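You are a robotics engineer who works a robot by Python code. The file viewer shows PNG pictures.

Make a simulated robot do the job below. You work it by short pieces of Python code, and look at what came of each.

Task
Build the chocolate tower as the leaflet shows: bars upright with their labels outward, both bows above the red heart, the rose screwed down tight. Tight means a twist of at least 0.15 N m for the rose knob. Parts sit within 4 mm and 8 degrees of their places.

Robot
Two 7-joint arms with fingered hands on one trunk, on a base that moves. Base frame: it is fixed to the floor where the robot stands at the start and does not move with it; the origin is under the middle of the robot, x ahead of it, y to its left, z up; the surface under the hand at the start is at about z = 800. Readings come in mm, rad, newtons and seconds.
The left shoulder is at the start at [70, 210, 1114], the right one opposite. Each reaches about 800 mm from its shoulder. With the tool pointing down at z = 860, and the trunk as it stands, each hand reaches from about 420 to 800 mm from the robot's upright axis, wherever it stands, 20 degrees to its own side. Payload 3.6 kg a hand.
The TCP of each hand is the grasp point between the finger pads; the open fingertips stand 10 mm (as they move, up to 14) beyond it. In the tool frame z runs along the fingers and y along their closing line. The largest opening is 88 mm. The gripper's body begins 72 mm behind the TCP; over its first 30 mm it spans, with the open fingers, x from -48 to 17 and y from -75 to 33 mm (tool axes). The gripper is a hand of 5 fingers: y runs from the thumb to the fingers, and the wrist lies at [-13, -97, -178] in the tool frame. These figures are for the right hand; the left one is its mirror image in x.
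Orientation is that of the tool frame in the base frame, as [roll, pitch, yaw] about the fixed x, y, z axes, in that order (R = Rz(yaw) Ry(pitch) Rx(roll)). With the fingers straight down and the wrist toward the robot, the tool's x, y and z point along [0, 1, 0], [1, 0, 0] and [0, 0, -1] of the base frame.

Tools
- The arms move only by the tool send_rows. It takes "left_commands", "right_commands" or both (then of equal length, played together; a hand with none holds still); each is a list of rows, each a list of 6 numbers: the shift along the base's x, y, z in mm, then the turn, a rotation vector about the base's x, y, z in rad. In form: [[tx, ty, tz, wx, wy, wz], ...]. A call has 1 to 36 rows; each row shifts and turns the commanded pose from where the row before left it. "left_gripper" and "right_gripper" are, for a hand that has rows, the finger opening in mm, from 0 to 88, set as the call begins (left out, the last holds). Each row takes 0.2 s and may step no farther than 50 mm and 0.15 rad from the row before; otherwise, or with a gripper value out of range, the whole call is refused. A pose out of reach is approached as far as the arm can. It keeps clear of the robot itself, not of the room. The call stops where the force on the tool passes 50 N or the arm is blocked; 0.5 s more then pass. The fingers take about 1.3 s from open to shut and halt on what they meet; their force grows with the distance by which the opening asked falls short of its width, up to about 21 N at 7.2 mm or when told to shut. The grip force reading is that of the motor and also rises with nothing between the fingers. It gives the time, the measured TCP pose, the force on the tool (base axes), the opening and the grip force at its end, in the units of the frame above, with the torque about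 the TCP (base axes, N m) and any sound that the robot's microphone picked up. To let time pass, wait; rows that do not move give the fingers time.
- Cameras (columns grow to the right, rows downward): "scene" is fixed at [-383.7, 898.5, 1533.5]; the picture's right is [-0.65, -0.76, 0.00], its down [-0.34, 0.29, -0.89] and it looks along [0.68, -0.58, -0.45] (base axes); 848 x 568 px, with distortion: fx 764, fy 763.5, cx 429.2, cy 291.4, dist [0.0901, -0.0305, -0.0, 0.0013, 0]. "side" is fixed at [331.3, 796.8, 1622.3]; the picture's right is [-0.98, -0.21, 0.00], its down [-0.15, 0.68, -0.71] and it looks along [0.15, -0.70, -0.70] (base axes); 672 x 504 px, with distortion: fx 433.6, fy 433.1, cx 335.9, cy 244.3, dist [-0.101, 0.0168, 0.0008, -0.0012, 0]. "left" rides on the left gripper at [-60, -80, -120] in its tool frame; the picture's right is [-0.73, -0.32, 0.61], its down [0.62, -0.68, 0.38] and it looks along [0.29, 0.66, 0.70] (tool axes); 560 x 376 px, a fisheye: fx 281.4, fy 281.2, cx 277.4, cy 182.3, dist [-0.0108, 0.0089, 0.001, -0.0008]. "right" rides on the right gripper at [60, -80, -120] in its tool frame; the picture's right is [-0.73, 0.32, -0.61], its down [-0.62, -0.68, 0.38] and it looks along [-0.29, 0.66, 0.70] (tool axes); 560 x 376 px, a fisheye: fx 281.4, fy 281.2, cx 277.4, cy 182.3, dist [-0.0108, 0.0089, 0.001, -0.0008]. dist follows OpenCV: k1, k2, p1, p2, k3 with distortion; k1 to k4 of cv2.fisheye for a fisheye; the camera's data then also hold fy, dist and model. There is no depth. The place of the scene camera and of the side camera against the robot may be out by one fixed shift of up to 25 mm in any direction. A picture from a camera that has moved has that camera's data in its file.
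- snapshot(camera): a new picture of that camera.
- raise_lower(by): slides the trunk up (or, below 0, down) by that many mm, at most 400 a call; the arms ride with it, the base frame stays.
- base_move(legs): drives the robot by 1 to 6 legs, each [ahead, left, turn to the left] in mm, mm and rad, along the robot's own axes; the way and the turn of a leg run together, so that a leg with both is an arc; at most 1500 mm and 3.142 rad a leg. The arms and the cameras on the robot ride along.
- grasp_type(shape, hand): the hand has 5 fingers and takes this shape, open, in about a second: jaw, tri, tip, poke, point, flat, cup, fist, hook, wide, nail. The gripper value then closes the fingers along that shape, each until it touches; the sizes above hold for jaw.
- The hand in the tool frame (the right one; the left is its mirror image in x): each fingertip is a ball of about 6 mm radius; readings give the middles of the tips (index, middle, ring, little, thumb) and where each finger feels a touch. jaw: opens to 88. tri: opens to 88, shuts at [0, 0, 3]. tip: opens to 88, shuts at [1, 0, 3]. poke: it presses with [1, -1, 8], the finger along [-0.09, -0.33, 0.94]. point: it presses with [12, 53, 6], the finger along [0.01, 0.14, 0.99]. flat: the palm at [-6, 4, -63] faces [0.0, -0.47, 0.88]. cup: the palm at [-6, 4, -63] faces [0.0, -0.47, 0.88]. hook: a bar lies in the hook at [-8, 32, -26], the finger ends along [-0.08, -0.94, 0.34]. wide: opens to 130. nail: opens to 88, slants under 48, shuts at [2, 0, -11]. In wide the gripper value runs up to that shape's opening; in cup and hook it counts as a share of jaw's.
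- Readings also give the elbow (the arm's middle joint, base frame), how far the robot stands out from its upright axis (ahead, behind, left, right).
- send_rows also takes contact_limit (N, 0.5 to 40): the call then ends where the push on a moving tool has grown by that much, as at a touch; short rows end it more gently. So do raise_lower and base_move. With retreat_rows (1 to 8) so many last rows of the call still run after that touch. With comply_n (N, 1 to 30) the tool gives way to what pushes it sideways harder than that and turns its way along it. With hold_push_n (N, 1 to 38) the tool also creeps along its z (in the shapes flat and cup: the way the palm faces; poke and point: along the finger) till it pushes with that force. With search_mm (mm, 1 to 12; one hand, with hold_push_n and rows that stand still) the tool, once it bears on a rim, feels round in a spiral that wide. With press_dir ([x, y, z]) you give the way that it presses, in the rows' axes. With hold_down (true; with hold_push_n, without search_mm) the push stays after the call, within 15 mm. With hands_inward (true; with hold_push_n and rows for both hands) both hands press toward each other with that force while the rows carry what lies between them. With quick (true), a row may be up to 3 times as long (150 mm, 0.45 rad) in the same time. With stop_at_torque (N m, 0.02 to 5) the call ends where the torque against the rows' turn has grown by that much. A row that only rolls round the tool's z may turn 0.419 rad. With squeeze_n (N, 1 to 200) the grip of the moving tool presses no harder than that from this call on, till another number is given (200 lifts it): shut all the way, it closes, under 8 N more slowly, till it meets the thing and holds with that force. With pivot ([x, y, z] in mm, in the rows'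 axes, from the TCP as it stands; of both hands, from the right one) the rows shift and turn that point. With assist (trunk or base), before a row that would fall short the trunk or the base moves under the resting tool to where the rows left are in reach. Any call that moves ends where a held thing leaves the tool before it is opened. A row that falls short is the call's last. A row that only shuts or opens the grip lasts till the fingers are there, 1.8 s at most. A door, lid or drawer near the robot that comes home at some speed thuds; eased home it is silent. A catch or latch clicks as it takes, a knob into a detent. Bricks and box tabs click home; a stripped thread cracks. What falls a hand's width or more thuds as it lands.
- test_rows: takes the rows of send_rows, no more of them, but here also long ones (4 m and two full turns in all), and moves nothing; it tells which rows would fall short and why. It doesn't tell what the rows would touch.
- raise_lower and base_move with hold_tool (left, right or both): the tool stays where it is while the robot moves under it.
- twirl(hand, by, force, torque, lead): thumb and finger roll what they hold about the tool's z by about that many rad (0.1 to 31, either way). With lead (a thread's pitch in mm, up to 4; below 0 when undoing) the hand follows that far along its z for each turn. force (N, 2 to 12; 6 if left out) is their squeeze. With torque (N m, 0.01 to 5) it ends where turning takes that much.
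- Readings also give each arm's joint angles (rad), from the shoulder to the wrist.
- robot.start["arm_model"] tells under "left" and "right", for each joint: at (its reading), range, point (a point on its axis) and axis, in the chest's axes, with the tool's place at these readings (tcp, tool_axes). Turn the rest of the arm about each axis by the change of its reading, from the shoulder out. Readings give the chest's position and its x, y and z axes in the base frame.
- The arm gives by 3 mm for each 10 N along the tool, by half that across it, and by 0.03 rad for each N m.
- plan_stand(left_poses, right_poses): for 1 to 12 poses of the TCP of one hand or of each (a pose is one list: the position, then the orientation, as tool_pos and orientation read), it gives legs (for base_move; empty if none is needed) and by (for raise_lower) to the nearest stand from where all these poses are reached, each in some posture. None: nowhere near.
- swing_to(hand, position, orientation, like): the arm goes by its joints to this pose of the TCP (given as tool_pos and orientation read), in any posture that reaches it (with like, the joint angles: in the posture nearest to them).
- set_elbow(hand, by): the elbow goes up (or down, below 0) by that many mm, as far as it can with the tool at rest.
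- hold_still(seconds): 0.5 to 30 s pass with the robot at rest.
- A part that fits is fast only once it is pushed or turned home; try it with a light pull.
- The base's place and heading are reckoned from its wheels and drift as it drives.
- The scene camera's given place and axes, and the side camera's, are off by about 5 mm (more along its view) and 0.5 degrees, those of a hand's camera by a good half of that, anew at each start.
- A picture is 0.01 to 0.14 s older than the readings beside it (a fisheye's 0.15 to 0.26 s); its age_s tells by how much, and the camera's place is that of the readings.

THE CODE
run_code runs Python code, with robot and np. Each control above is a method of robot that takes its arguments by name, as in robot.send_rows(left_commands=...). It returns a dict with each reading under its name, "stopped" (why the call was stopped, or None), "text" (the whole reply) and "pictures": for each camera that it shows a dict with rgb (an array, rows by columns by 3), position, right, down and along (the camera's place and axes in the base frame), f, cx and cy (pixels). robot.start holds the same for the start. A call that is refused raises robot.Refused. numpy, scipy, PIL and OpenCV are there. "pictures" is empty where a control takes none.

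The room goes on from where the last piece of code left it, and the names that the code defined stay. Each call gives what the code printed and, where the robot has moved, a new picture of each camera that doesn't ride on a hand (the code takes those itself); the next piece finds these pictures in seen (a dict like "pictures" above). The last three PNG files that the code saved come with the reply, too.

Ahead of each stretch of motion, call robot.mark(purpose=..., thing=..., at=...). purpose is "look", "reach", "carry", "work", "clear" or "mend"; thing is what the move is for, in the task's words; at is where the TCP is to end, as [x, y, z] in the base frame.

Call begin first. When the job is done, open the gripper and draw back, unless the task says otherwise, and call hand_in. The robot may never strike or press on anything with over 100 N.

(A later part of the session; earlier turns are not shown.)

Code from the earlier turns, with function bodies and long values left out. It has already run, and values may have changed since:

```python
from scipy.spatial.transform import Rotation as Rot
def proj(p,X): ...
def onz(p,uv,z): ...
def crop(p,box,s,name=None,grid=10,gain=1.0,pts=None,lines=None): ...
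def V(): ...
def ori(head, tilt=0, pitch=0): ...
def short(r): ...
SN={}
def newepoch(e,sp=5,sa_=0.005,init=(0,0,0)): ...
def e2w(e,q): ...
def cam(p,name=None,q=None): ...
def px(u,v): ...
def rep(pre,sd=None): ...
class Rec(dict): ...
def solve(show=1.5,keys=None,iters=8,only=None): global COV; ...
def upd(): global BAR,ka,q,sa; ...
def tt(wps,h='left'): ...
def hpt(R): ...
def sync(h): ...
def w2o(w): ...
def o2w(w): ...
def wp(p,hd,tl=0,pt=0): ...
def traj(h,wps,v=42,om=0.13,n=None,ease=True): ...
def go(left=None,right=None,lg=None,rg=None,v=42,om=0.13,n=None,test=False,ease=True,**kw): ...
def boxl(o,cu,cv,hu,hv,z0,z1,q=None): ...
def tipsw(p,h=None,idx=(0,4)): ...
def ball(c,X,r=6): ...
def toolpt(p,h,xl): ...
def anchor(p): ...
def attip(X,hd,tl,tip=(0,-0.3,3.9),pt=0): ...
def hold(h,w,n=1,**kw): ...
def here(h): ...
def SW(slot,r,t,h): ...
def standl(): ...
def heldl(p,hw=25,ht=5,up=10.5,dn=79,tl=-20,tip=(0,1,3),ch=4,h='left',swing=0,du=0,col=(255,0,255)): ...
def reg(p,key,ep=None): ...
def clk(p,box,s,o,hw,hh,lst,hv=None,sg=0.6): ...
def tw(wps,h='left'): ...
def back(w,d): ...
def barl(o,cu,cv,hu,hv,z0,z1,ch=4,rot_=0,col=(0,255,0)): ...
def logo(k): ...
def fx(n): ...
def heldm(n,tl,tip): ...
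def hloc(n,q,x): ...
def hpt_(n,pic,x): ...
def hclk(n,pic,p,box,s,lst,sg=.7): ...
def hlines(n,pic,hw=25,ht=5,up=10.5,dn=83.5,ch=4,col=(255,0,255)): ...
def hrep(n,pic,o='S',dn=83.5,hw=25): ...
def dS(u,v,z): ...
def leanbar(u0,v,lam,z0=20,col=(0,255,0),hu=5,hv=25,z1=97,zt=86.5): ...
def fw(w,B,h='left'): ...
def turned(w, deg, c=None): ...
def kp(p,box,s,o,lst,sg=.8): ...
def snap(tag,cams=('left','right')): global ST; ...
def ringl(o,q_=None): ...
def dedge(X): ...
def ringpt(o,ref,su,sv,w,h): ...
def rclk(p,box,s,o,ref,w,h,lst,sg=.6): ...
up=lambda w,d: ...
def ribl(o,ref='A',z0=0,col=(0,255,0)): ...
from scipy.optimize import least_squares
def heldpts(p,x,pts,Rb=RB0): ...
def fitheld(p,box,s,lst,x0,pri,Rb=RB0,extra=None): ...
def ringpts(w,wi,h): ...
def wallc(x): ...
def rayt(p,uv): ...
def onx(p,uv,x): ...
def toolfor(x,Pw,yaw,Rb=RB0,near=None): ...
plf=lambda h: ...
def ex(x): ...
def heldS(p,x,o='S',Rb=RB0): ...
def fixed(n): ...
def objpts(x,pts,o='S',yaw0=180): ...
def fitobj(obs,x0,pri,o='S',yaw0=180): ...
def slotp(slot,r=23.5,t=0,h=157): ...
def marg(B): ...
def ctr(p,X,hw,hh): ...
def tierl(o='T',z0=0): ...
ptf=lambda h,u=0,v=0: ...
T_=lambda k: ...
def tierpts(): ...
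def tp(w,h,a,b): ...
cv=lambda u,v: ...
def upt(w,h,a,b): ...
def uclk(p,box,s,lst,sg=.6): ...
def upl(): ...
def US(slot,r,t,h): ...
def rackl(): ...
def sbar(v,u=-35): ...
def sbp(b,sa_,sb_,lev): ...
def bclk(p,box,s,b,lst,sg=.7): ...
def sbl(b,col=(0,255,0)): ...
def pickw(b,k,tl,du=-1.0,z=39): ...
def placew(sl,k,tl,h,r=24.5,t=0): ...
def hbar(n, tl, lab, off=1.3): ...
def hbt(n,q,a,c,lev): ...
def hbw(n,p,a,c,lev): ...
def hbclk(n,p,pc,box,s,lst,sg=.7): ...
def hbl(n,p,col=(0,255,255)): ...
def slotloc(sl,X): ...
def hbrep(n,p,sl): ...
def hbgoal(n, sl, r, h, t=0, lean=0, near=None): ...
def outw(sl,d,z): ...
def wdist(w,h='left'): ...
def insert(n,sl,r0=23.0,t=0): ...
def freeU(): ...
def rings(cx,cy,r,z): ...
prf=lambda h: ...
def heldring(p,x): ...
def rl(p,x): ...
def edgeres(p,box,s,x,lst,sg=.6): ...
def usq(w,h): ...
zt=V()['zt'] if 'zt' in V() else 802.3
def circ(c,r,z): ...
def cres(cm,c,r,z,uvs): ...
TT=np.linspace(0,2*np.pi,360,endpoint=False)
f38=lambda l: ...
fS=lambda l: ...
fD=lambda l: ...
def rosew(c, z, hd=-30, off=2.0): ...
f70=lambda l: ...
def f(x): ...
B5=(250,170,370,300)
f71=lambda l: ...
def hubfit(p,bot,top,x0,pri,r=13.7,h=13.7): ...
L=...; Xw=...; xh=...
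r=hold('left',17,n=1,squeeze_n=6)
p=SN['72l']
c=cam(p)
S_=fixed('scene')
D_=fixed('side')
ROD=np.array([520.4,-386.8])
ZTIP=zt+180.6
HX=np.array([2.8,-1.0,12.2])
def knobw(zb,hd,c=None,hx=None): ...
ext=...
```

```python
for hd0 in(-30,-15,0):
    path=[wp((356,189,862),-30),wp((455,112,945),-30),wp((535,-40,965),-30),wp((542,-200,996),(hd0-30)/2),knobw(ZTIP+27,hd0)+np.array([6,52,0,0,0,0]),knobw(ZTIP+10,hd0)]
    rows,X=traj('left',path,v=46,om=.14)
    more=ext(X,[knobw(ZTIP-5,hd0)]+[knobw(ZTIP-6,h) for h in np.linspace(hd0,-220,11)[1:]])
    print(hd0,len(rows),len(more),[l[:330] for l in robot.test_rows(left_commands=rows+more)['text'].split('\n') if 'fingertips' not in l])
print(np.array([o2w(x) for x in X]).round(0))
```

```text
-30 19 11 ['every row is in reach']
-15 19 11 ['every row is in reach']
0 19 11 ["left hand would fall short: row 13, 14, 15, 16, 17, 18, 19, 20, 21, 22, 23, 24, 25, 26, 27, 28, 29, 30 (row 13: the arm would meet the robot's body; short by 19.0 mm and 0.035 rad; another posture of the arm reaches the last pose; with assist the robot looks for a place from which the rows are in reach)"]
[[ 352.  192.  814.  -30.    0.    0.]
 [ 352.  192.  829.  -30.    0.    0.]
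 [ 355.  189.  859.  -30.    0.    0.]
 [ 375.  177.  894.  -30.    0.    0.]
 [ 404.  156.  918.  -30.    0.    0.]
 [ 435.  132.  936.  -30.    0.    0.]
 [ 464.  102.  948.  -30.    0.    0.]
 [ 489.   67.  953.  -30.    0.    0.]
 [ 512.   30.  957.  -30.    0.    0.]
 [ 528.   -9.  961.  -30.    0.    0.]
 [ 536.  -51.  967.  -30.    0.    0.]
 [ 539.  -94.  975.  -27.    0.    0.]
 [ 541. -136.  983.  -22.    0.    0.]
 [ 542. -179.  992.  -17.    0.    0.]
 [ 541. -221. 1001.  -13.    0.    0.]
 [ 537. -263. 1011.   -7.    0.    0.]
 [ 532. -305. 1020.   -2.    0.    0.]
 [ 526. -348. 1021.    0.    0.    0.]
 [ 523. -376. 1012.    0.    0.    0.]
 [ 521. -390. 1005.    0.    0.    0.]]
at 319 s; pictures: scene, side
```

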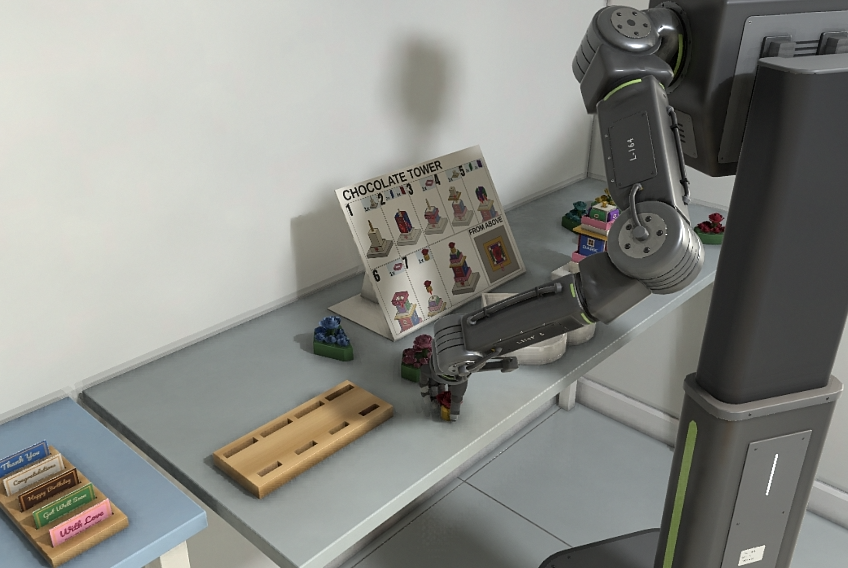

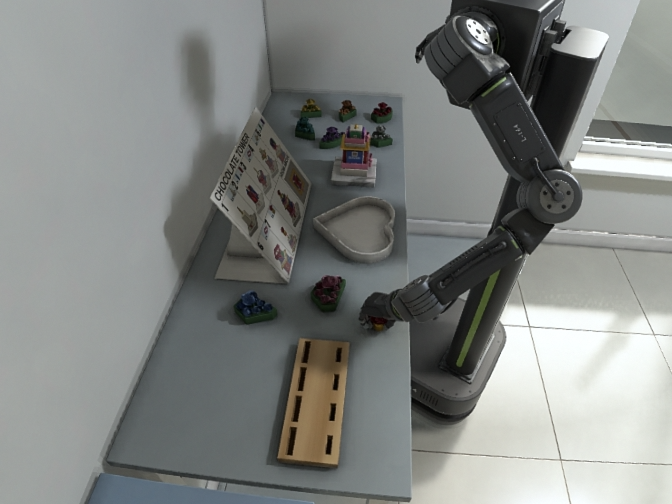

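```python
hd0=-30
r=hold('left',12,n=1,squeeze_n=11)
print(np.array(r['left_fingertips']))
path=[wp((356,189,862),-30),wp((455,112,945),-30),wp((535,-40,965),-30),wp((542,-200,996),-30),knobw(ZTIP+28,hd0)+np.array([6,52,0,0,0,0]),knobw(ZTIP+13,hd0)]
robot.mark(purpose='carry',thing='rose knob',at=[float(x) for x in w2o(knobw(ZTIP-3,hd0))[:3]])
r=go(left=path,v=38)
print(np.array(r['left_fingertips']))
snap('73')
p=SN['73l'];c=cam(p)
crop(c,(230,150,470,376),4.2,'a.png',gain=1.4,grid=20,lines=upl()+standl())
crop(c,(230,150,470,376),4.2,'b.png',gain=1.4,grid=20)
S_=fixed('scene');crop(cam(S_),(570,165,640,235),13,'c.png',gain=1.5,grid=10)
```

```text
stopped: None | t 320.1 base [136.3, -198.3, -0.374] chest [136.7, -200.1, 1351.4]
  left [349.2, 195.0, 814.9] [3.141, -0.002, 1.056] F [0.1, 0.5, -0.2] M [0.0, -0.03, -0.02] w 20.7 gf 7.7 q [-0.967, 0.127, 0.759, 1.609, 1.599, -0.84, -1.555]
   > left_mean force: [-0.22, 0.36, -0.03]
   > left_touch: [[-3.5, 11.5, 2.7], [9.6, 11.3, 2.7], -, -, [-0.3, -12.5, 2.0]]
   > right_mean force: [0.41, -0.1, 0.16]
   > left joints allow a turn about the tool's z of: [5.061, -0.698]
  tips [[-4.5, 14.8, 3.8], [-0.2, -18.2, 2.1]]
[[ -4.5  14.8   3.8]
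 [  9.   15.6   3.9]
 [ 23.4   9.5  -0.1]
 [ 35.1  10.3 -10. ]
 [ -0.2 -18.2   2.1]]
stopped: None | t 326.0 base [136.3, -198.3, -0.374] chest [140.9, -202.3, 1350.0]
  left [521.9, -385.8, 1010.7] [3.138, 0.003, 1.058] F [0.0, 0.3, 0.3] M [-0.02, 0.0, 0.03] w 19.6 gf 7.6 q [1.503, 0.225, -2.058, 1.99, 0.614, -1.309, 1.936]
   > left_touch: [[-4.4, 12.0, 2.2], [8.6, 12.0, 3.0], -, -, [0.0, -12.7, 1.6]]
   > left joints allow a turn about the tool's z of: [1.396, -1.745]
  err left [ 0.2 -0.2  2.4] [-0.25 -0.1  -0.  ] tips [[-5.2, 13.2, 3.4], [-0.8, -17.4, 1.8]]
[[ -5.2  13.2   3.4]
 [  9.   15.9   3.5]
 [ 23.1   9.    0.4]
 [ 35.1  10.3 -10. ]
 [ -0.8 -17.4   1.8]]
  pic 73l vs last reading [ 2.  -0.2 -0.6]
  pic 73r vs last reading [-0.4 -0.8  0. ]
at 326 s; pictures: scene, side, a.png, b.png, c.png
```

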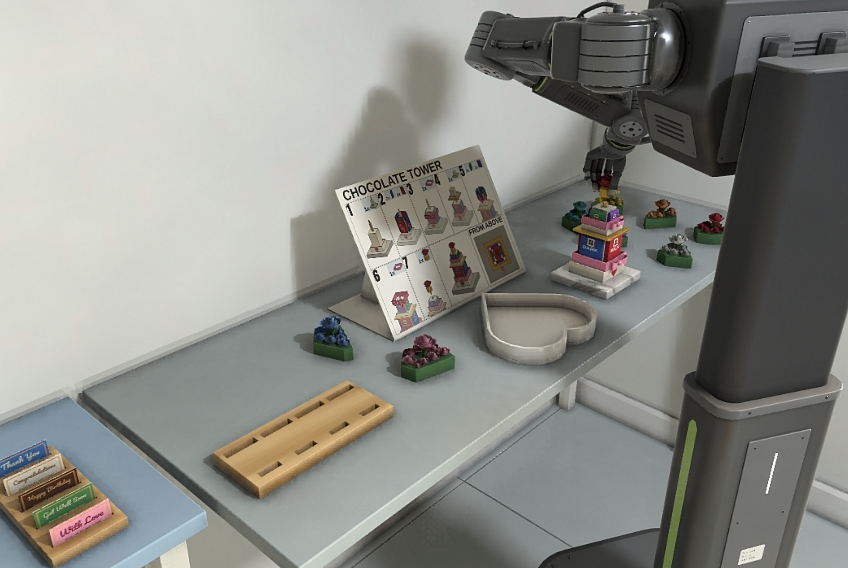

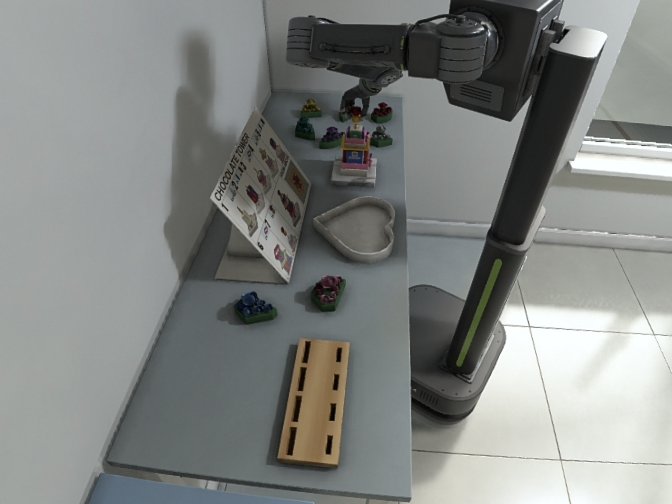

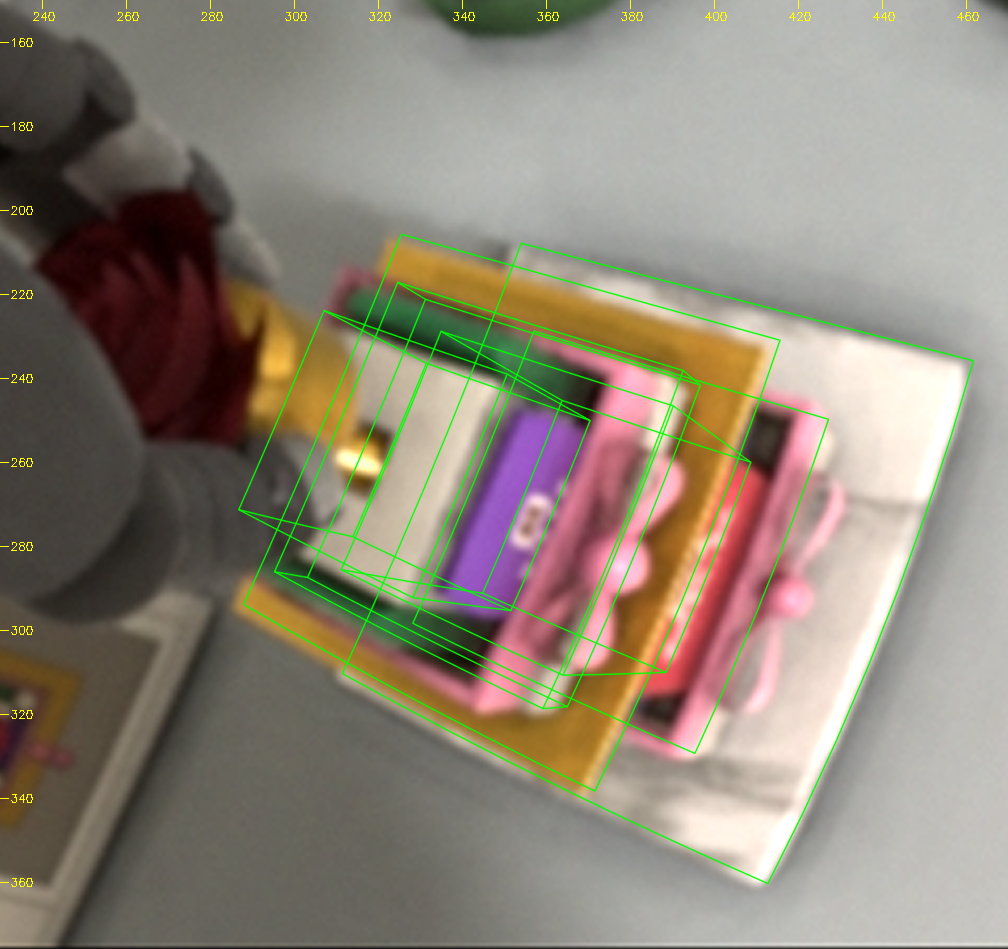

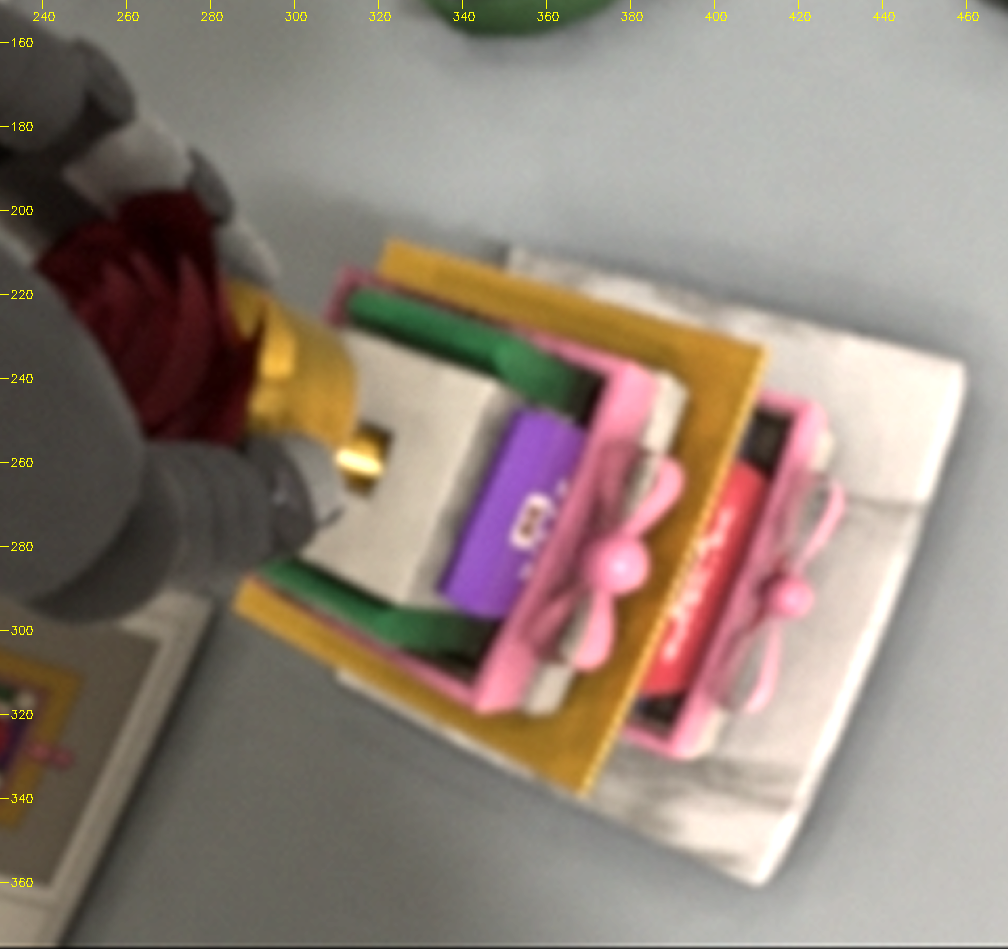

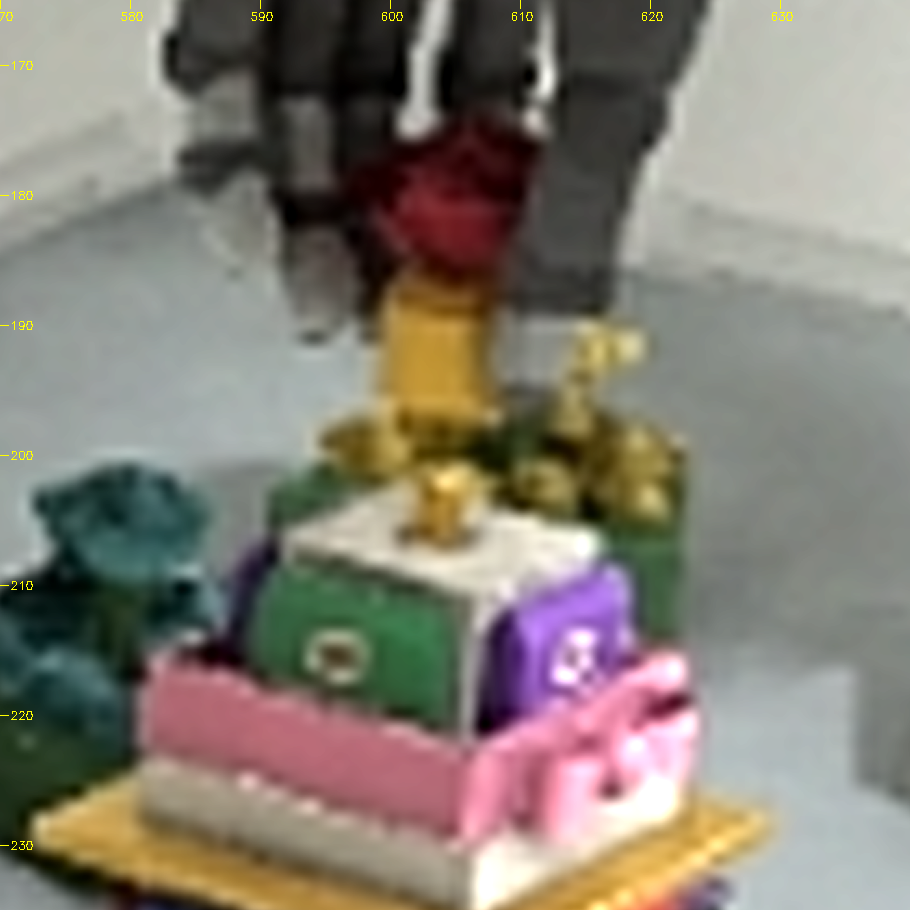

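```python
B6=(230,150,470,376)
uclk(p,B6,4.2,[('pl','t',1,-1,388,238),('pl','t',-1,-1,766,346),('pl','t',-1,1,582,796),('pl','t',1,1,232,606),('c','ch',-1,-1,495,379),('c','ch',-1,1,403,602)])
clk(p,B6,4.2,'S','pl','ph',[(1,-1,512,245),(-1,-1,966,364),(-1,1,758,886),(1,1,333,676)])
solve(show=3);q=V();c=cam(p)
B7=(255,200,335,280)
x0=np.r_[HX,0,0]
_,L,_=hubfit(p,[],[],x0,np.ones(5)*.001)
crop(c,B7,12,'a.png',gain=1.3,grid=10,lines=L+[(circ(ROD,4,ZTIP),(0,255,255)),(circ(ROD,4,zt+170),(0,255,255)),(usq(5.5,51.9),(255,255,0))])
crop(c,B7,12,'b.png',gain=1.3,grid=10)
crop(cam(SN['73r']),(0,0,560,376),2,'c.png',gain=1.3,grid=50)
```

```text
hub bottom in tool [ 2.8 -1.  12.2] tilt [0. 0.] sd [0. 0. 0.] [0.1 0.1] res []
at 326 s; pictures: a.png, b.png, c.png
```

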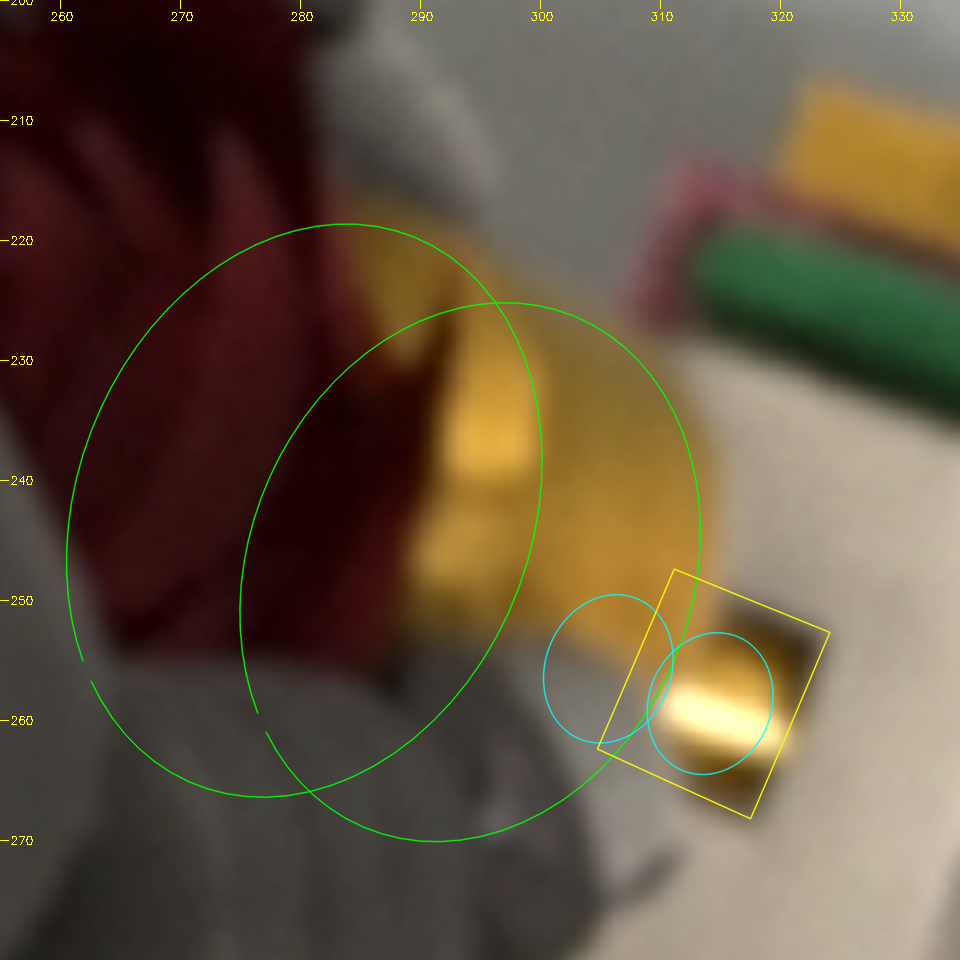

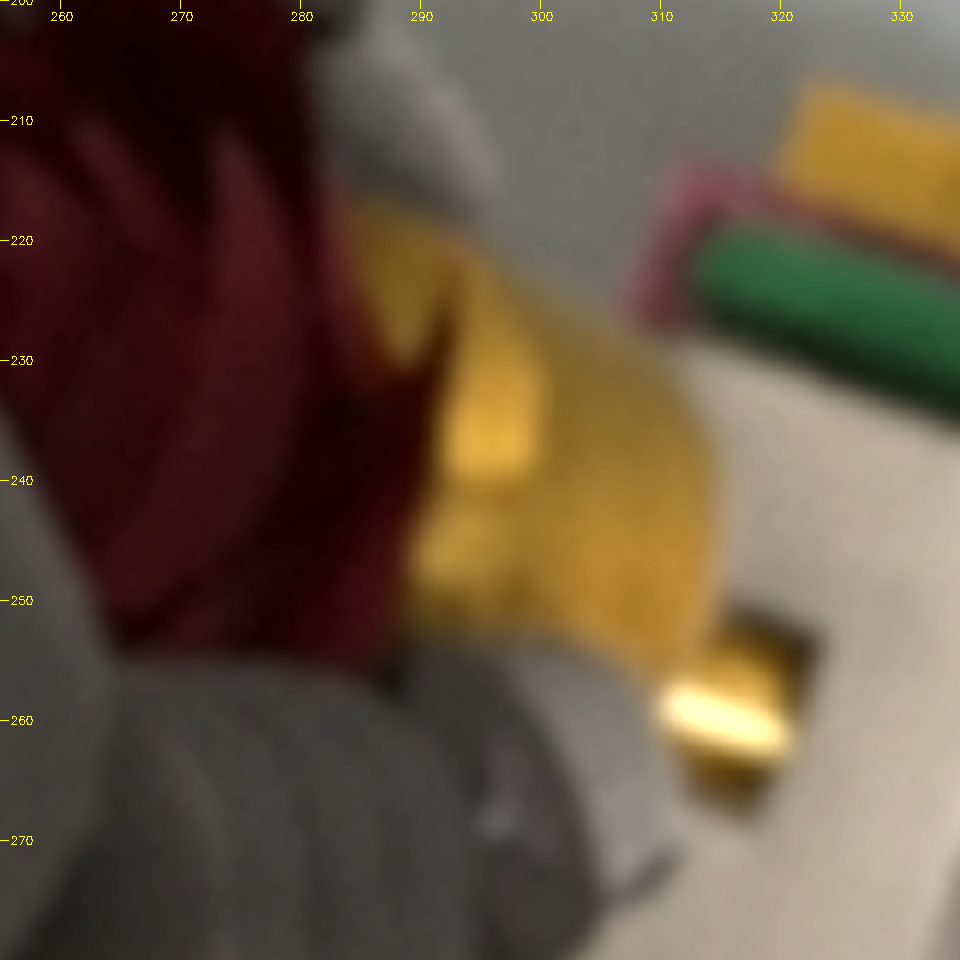

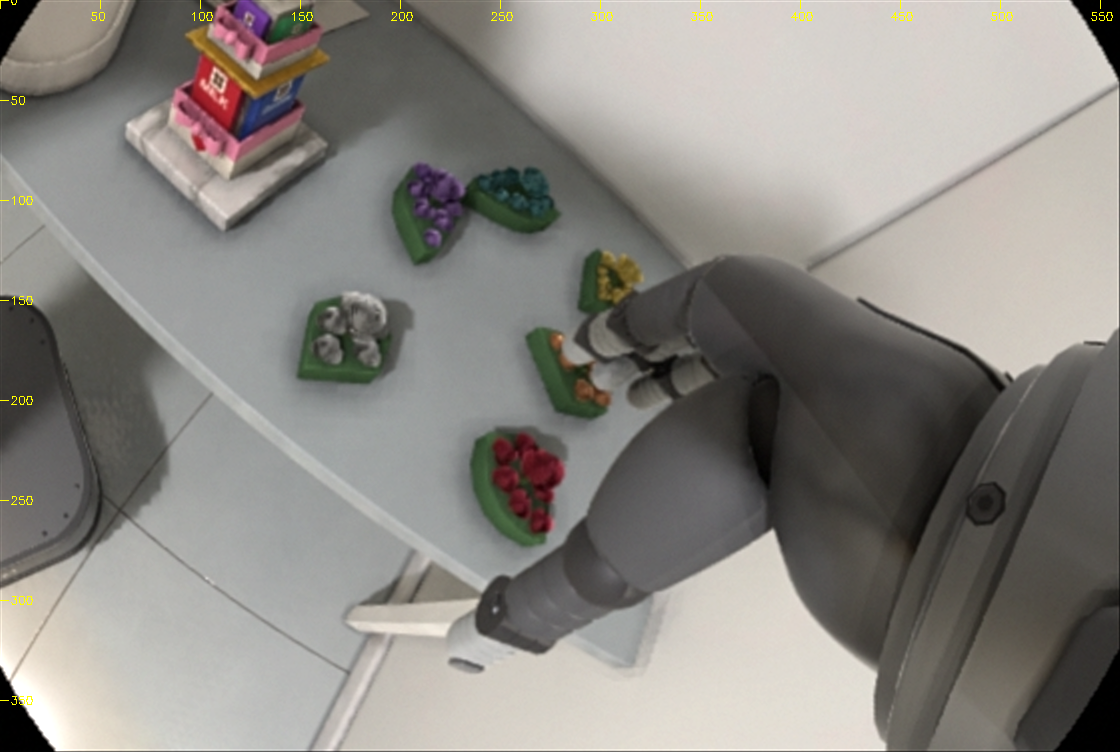

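```python
B8=(230,190,325,275)
def gam(p,box,s,name,g=.55,**k):
    c_=dict(cam(p));a=np.asarray(c_['rgb']).astype(float)/255;c_['rgb']=(a**g*255).astype(np.uint8);return crop(c_,box,s,name,**k)
gam(SN['71l'],B8,11,'a.png');gam(SN['73l'],B8,11,'b.png');gam(SN['70l'],(280,215,365,295),12,'c.png')
```

```text
at 326 s; pictures: a.png, b.png, c.png
```

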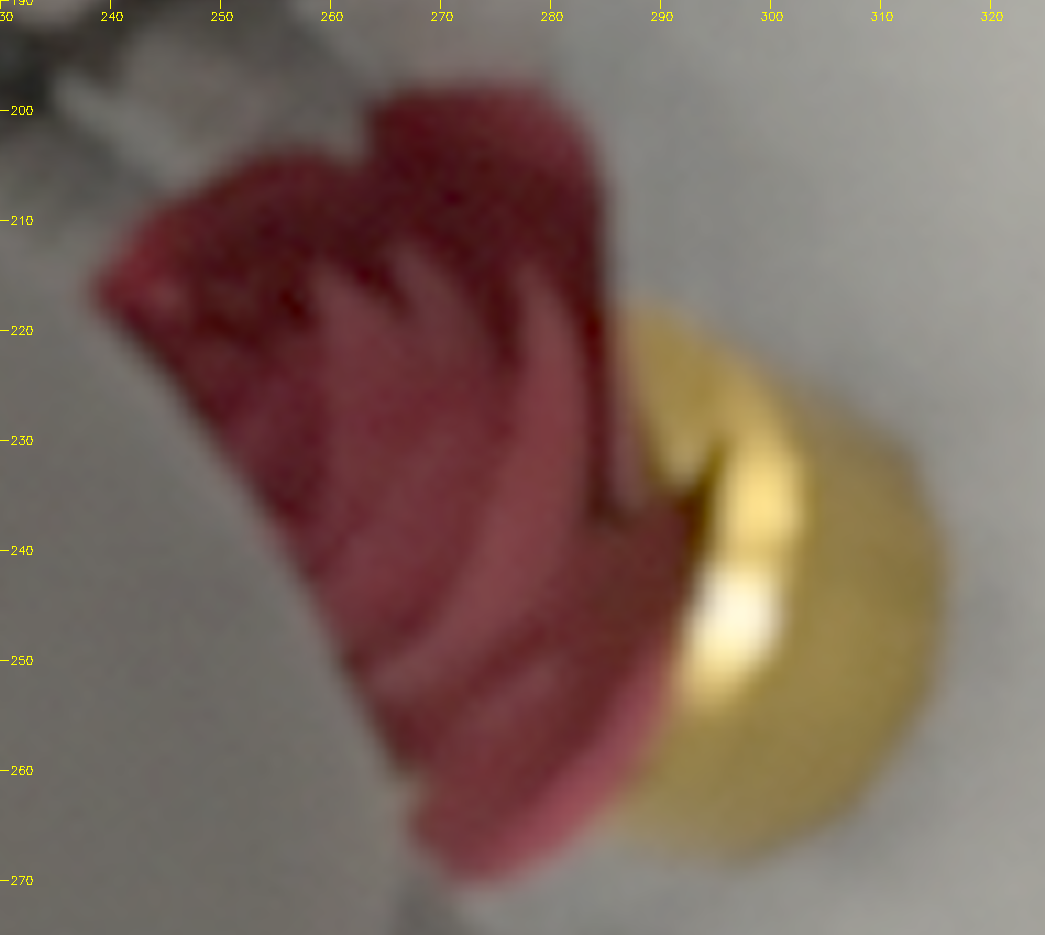

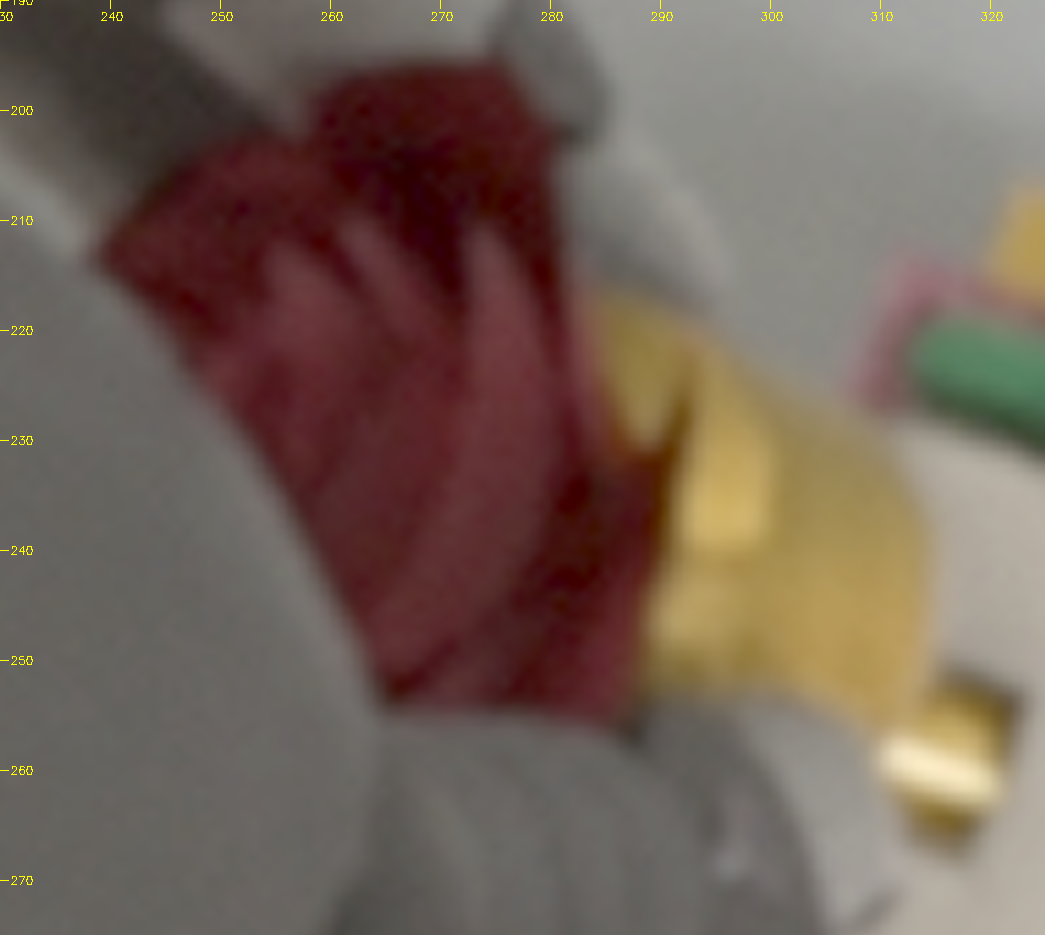

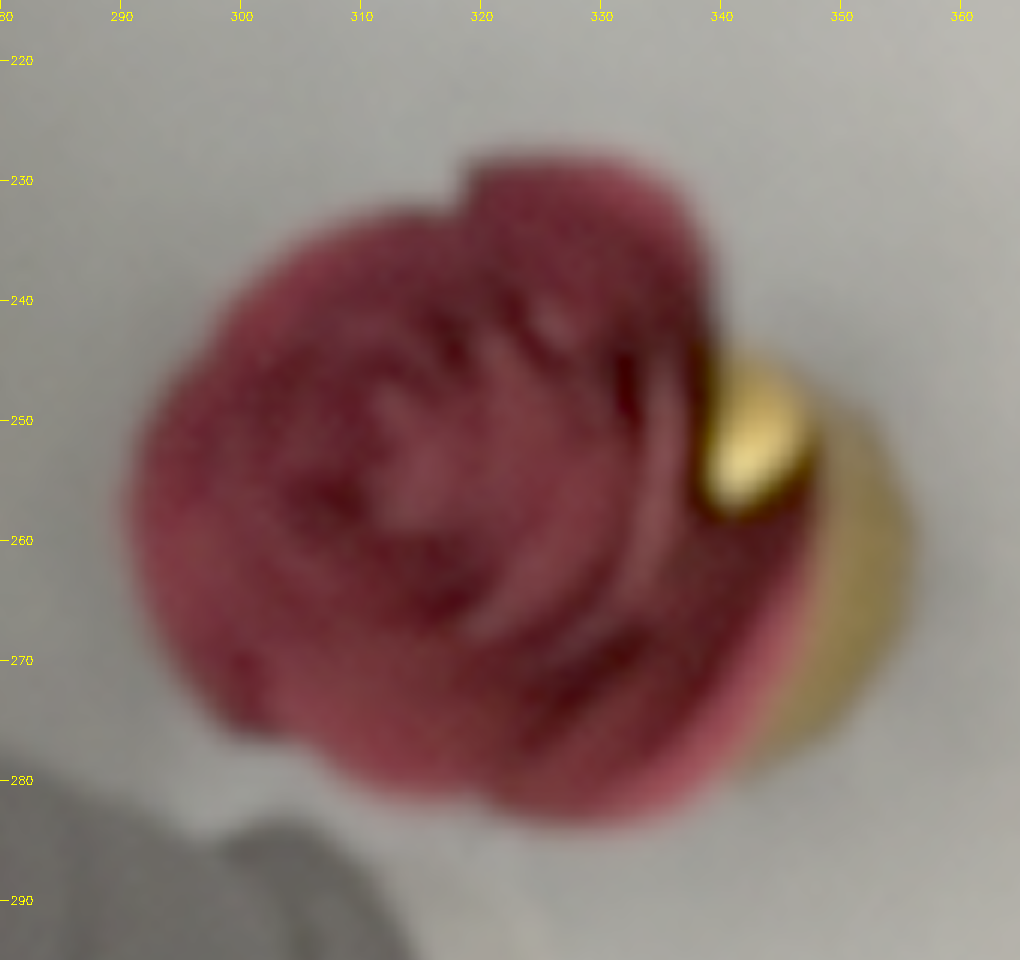

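```python
def toolframe(p):
    Pt=heldpts(p,np.zeros(6),[(0,0,0),(1,0,0),(0,1,0),(0,0,1)],Rb=np.eye(3));return Pt[0],(Pt[1:]-Pt[0]).T
p71=SN['71l'];O1,R1=toolframe(p71);O3,R3=toolframe(p);c71=cam(p71);c73=cam(p)
F=[((362,160),(300,137),30),((372,110),(315,95),28),((325,265),(280,243),32),((405,250),(348,220),30),((532,268),(485,228),28),((682,487),(645,452),22),((655,298),(610,287),13.7),((912,450),(890,440),0),((950,560),(935,540),0),((800,553),(768,546),13.7)]
f8=lambda u:np.array(u)/11+B8[:2]
Pk=np.array([R1.T@(onz(c71,f8(a),Xw[2]+h)-O1)-xh[:3] for a,b,h in F]);print(Pk.round(1))
UV=np.array([f8(b) for a,b,h in F])
def f(x):
    R=Rot.from_rotvec(x[3:]).as_matrix();ctr=R@np.array([0,0,-9.5])+x[:3]
    return np.r_[((proj(c73,(Pk@R.T+x[:3])@R3.T+O3)-UV)/.6).ravel(),(ctr-(2.2,-.6,2.7))/(1,.8,.5),x[3:]/.1]
o=least_squares(f,np.r_[HX,0,0,0]);sd=np.sqrt(np.diag(np.linalg.inv(o.jac.T@o.jac)))
print(o.x[:3].round(1),np.degrees(o.x[3:]).round(1),sd[:3].round(1),np.degrees(sd[3:]).round(1),o.fun.round(1))
XK=o.x.copy();RK=Rot.from_rotvec(XK[3:]).as_matrix()
Pb=O3+R3@XK[:3];ax=R3@RK@np.array([0,0,-1.]);print('hub bottom',Pb.round(1),'rod',ROD,ZTIP,'axis up',ax.round(3),'tool',O3.round(1),here('left').round(1))
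print('S',q['S_x'],q['S_y'],'U',q['U_x'],q['U_y'])
```

```text
[[ -6.2  15.2 -30. ]
 [ -6.7  19.1 -28. ]
 [ -3.4   9.8 -32. ]
 [ -6.6   9.1 -30. ]
 [-11.3   5.  -28. ]
 [-11.   -5.7 -22. ]
 [-10.1   9.7 -13.7]
 [-13.8   1.6  -0. ]
 [-13.   -5.1  -0. ]
 [-11.4  -7.4 -13.7]]
[ 1.4 -1.1 10.9] [ 2.8 -1.  -2.7] [0.3 0.4 0.4] [0.8 0.7 0.8] [ 2.5  1.3  2.   0.9 -0.1  0.4  1.5  1.3 -0.5  1.7 -1.4 -0.1  1.  -0.5
 -1.1 -0.9 -2.  -0.1 -1.  -3.6 -0.6 -0.1 -2.6  0.5 -0.2 -0.5]
hub bottom [ 520.6 -390.1  998.7] rod [ 520.4 -386.8] 983.0512127070764 axis up [ 0.05  -0.005  0.999] tool [ 520.8 -391.8 1009.6] [ 519.2 -390.7 1008.3  -30.1    0.     0. ]
S 520.6332511034966 -387.14832971244823 U 520.57139102464 -387.4166064933769
at 326 s; pictures: none, as the robot has not moved
```

```python
anchor(p)
HX=np.array([1.7,-0.7,11.5]);TK=np.radians([2.4,-0.8,0])
ROD=np.array([520.5,-386.9])
def knobp(zb,hd,c=None,hx=None,tk=None):
    c=ROD if c is None else c;hx=HX if hx is None else hx;tk=TK if tk is None else tk
    R=ori(hd,0,0)@Rot.from_rotvec(tk).as_matrix().T;a=hpt(R);a[0]+=360*np.round((hd-a[0])/360)
    return np.r_[np.array([c[0],c[1],zb])-R@hx,a]
print(knobp(ZTIP,-30),here('left'))
print(tw([knobp(ZTIP-4,-30)]+[knobp(ZTIP-5,h) for h in range(-50,-211,-20)]))
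robot.mark(purpose='carry',thing='rose knob',at=[float(x) for x in w2o(knobp(ZTIP-3,-30))[:3]])
r=go(left=[knobp(ZTIP+5,-30),knobp(ZTIP+2,-30),knobp(ZTIP-10,-30)],v=2.0,contact_limit=2.5)
print(np.array(r['left_fingertips']))
snap('74',('left',))
p=SN['74l'];c=cam(p)
crop(c,(230,150,470,376),4.2,'a.png',gain=1.3,grid=20)
S_=fixed('scene');crop(cam(S_),(570,165,640,235),13,'b.png',gain=1.3,grid=10)
print(here('left'))
```

```text
anchor shift [ 1.61 -1.09  1.34 -0.16 -0.11 -0.11]
[ 5.19758800e+02 -3.88620454e+02  9.94545588e+02 -2.99832459e+01
  7.99766056e-01 -2.40015592e+00] [ 5.20812108e+02 -3.91815937e+02  1.00959220e+03 -3.02091461e+01
 -1.13234581e-01 -1.09043763e-01]
every row is in reach
stopped: stopped in row 13 (left hand): the force on the tool changed by as much as was asked; the commanded pose now lies on the row's line, as far along as the tool got | t 329.1 base [136.3, -198.3, -0.376] chest [139.0, -202.3, 1349.8]
  left [521.8, -383.4, 988.9] [3.102, -0.016, 1.057] F [0.3, -1.3, 0.1] M [0.04, 0.01, -0.03] w 19.0 gf 8.0 q [1.452, 0.209, -2.094, 1.97, 0.525, -1.337, 1.967]
   > left_touch: [[-4.9, 12.1, 3.2], [8.1, 12.7, 2.8], -, -, [-0.3, -11.6, 0.9]]
   > left joints allow a turn about the tool's z of: [1.396, -1.571]
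   > stopped in row 13 (left hand): the force on the tool changed by as much as was asked; the commanded pose now lies on the row's line, as far along as the tool got
[[ -4.8  14.7   2.7]
 [  9.   15.9   3.5]
 [ 23.1   9.    0.4]
 [ 35.1  10.3 -10. ]
 [ -0.8 -17.4   1.8]]
  pic 74l vs last reading [0.9 1.1 0.8]
[ 5.19309816e+02 -3.88536835e+02  9.88900000e+02 -3.01094191e+01
  9.16732472e-01 -2.26849195e+00]
at 329 s; pictures: scene, side, a.png, b.png
```

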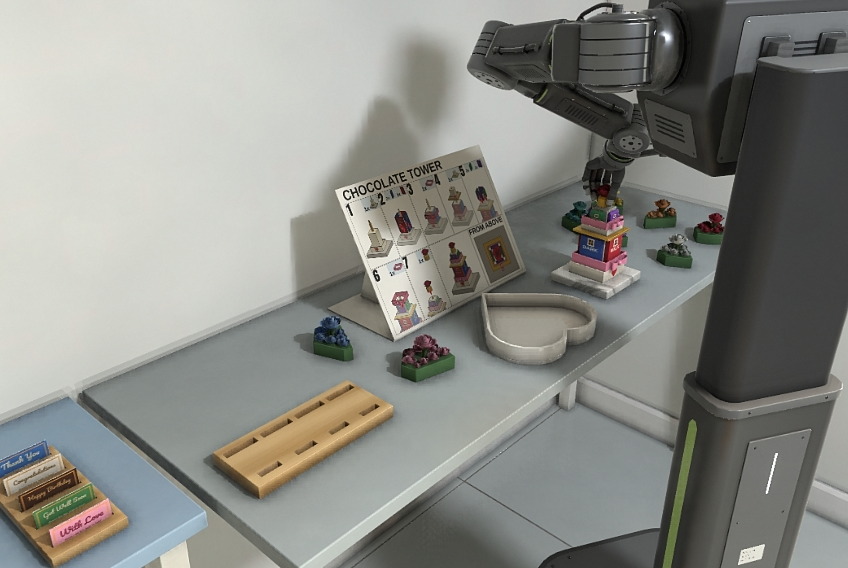

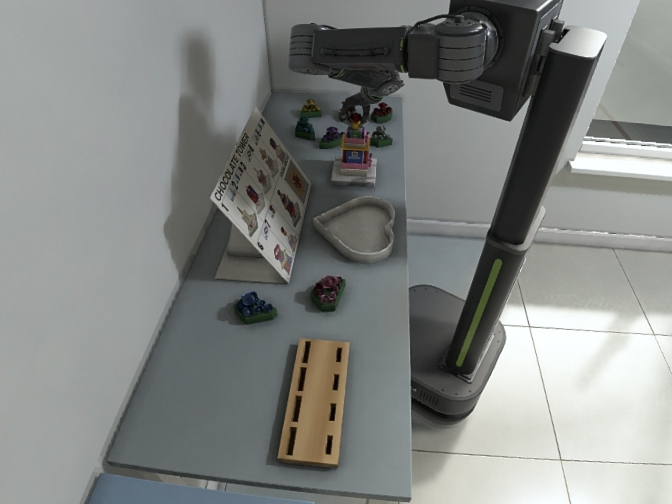

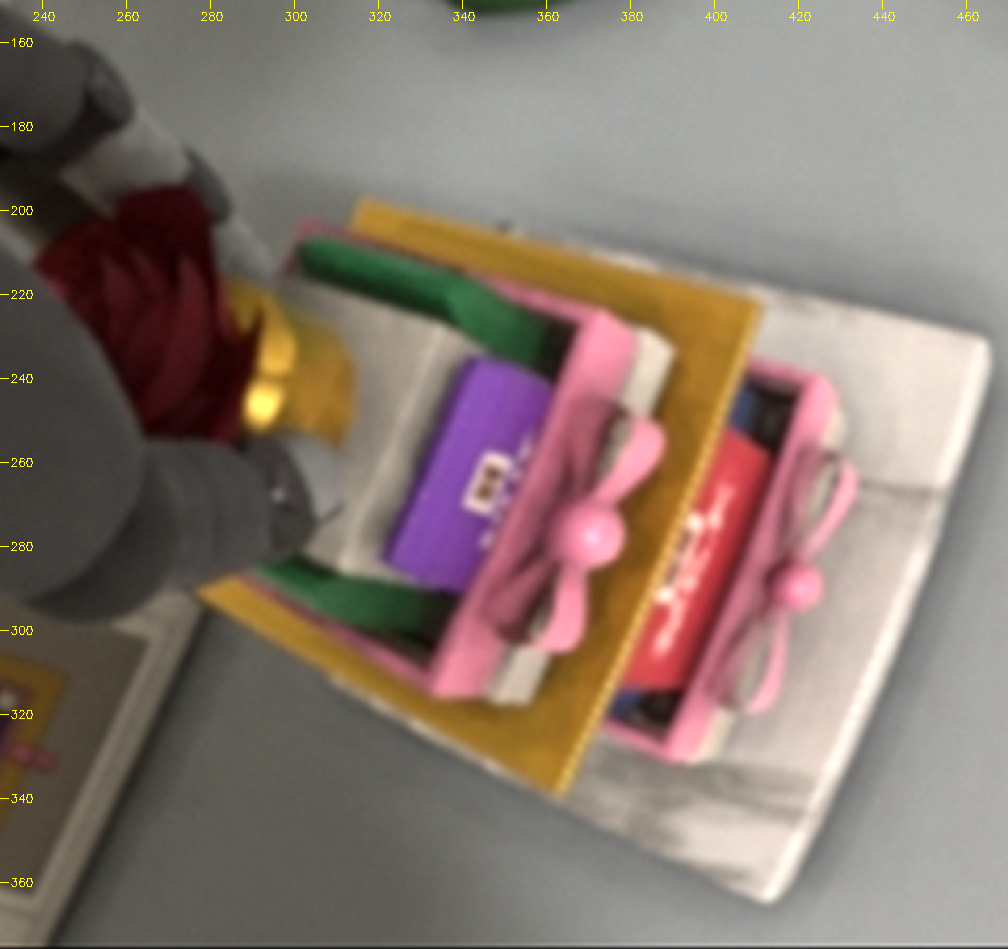

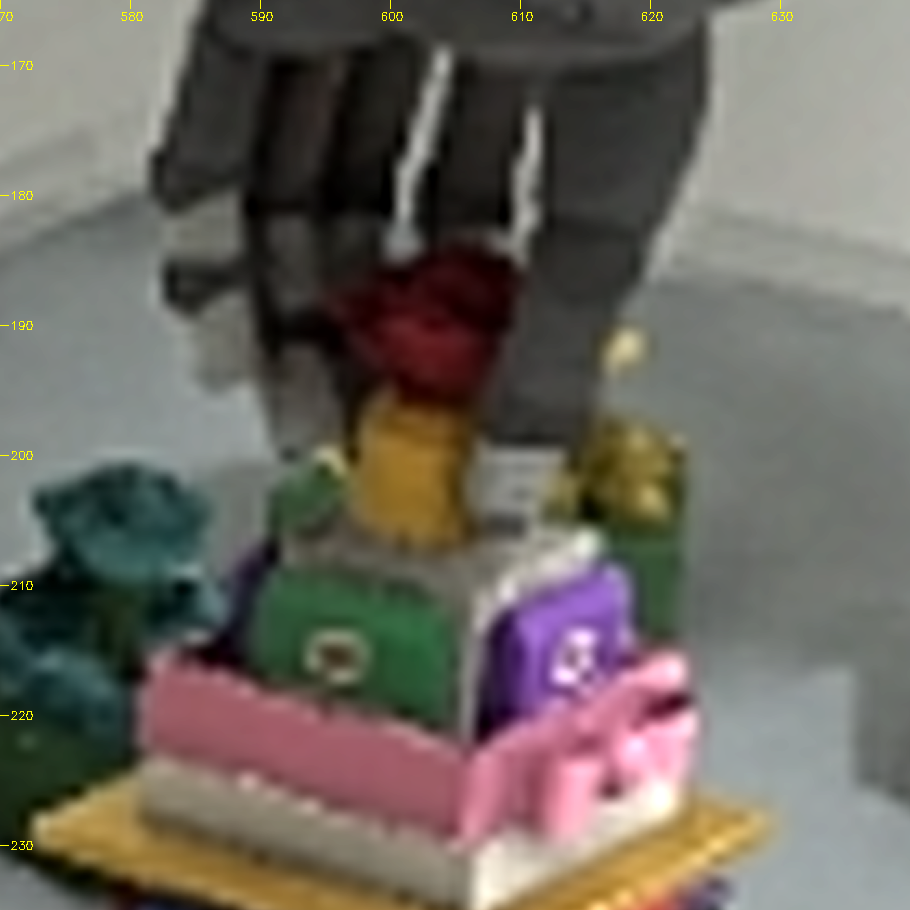

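```python
uclk(p,B6,4.2,[('pl','t',1,-1,360,199),('pl','t',-1,-1,759,302),('pl','t',-1,1,558,797),('pl','t',1,1,193,596),('c','ch',-1,-1,440,324),('c','ch',-1,1,341,571)])
clk(p,B6,4.2,'S','pl','ph',[(-1,-1,990,339),(-1,1,768,906)])
solve(show=3);q=V();c=cam(p)
O,Rt=toolframe(p);print('tool',O.round(1),'hub bottom',(O+Rt@HX).round(1),'axis',(Rt@Rot.from_rotvec(TK).as_matrix()@[0,0,-1.]).round(3),'core top',zt+q['U_z']+q['T_ch'])
print(here('left'))
w=knobp(977.4,-30);print(w)
gam(p,B8,11,'a.png')
```

```text
tool [ 520.1 -388.6  989.7] hub bottom [ 520.8 -386.8  978.2] axis [ 0.001 -0.005  1.   ] core top 972.598827503353
[ 5.19251944e+02 -3.88978699e+02  9.88900000e+02 -3.02061577e+01
  9.16732472e-01 -2.26849195e+00]
[ 5.19758800e+02 -3.88620454e+02  9.88894375e+02 -2.99832459e+01
  7.99766056e-01 -2.40015592e+00]
at 329 s; pictures: a.png
```

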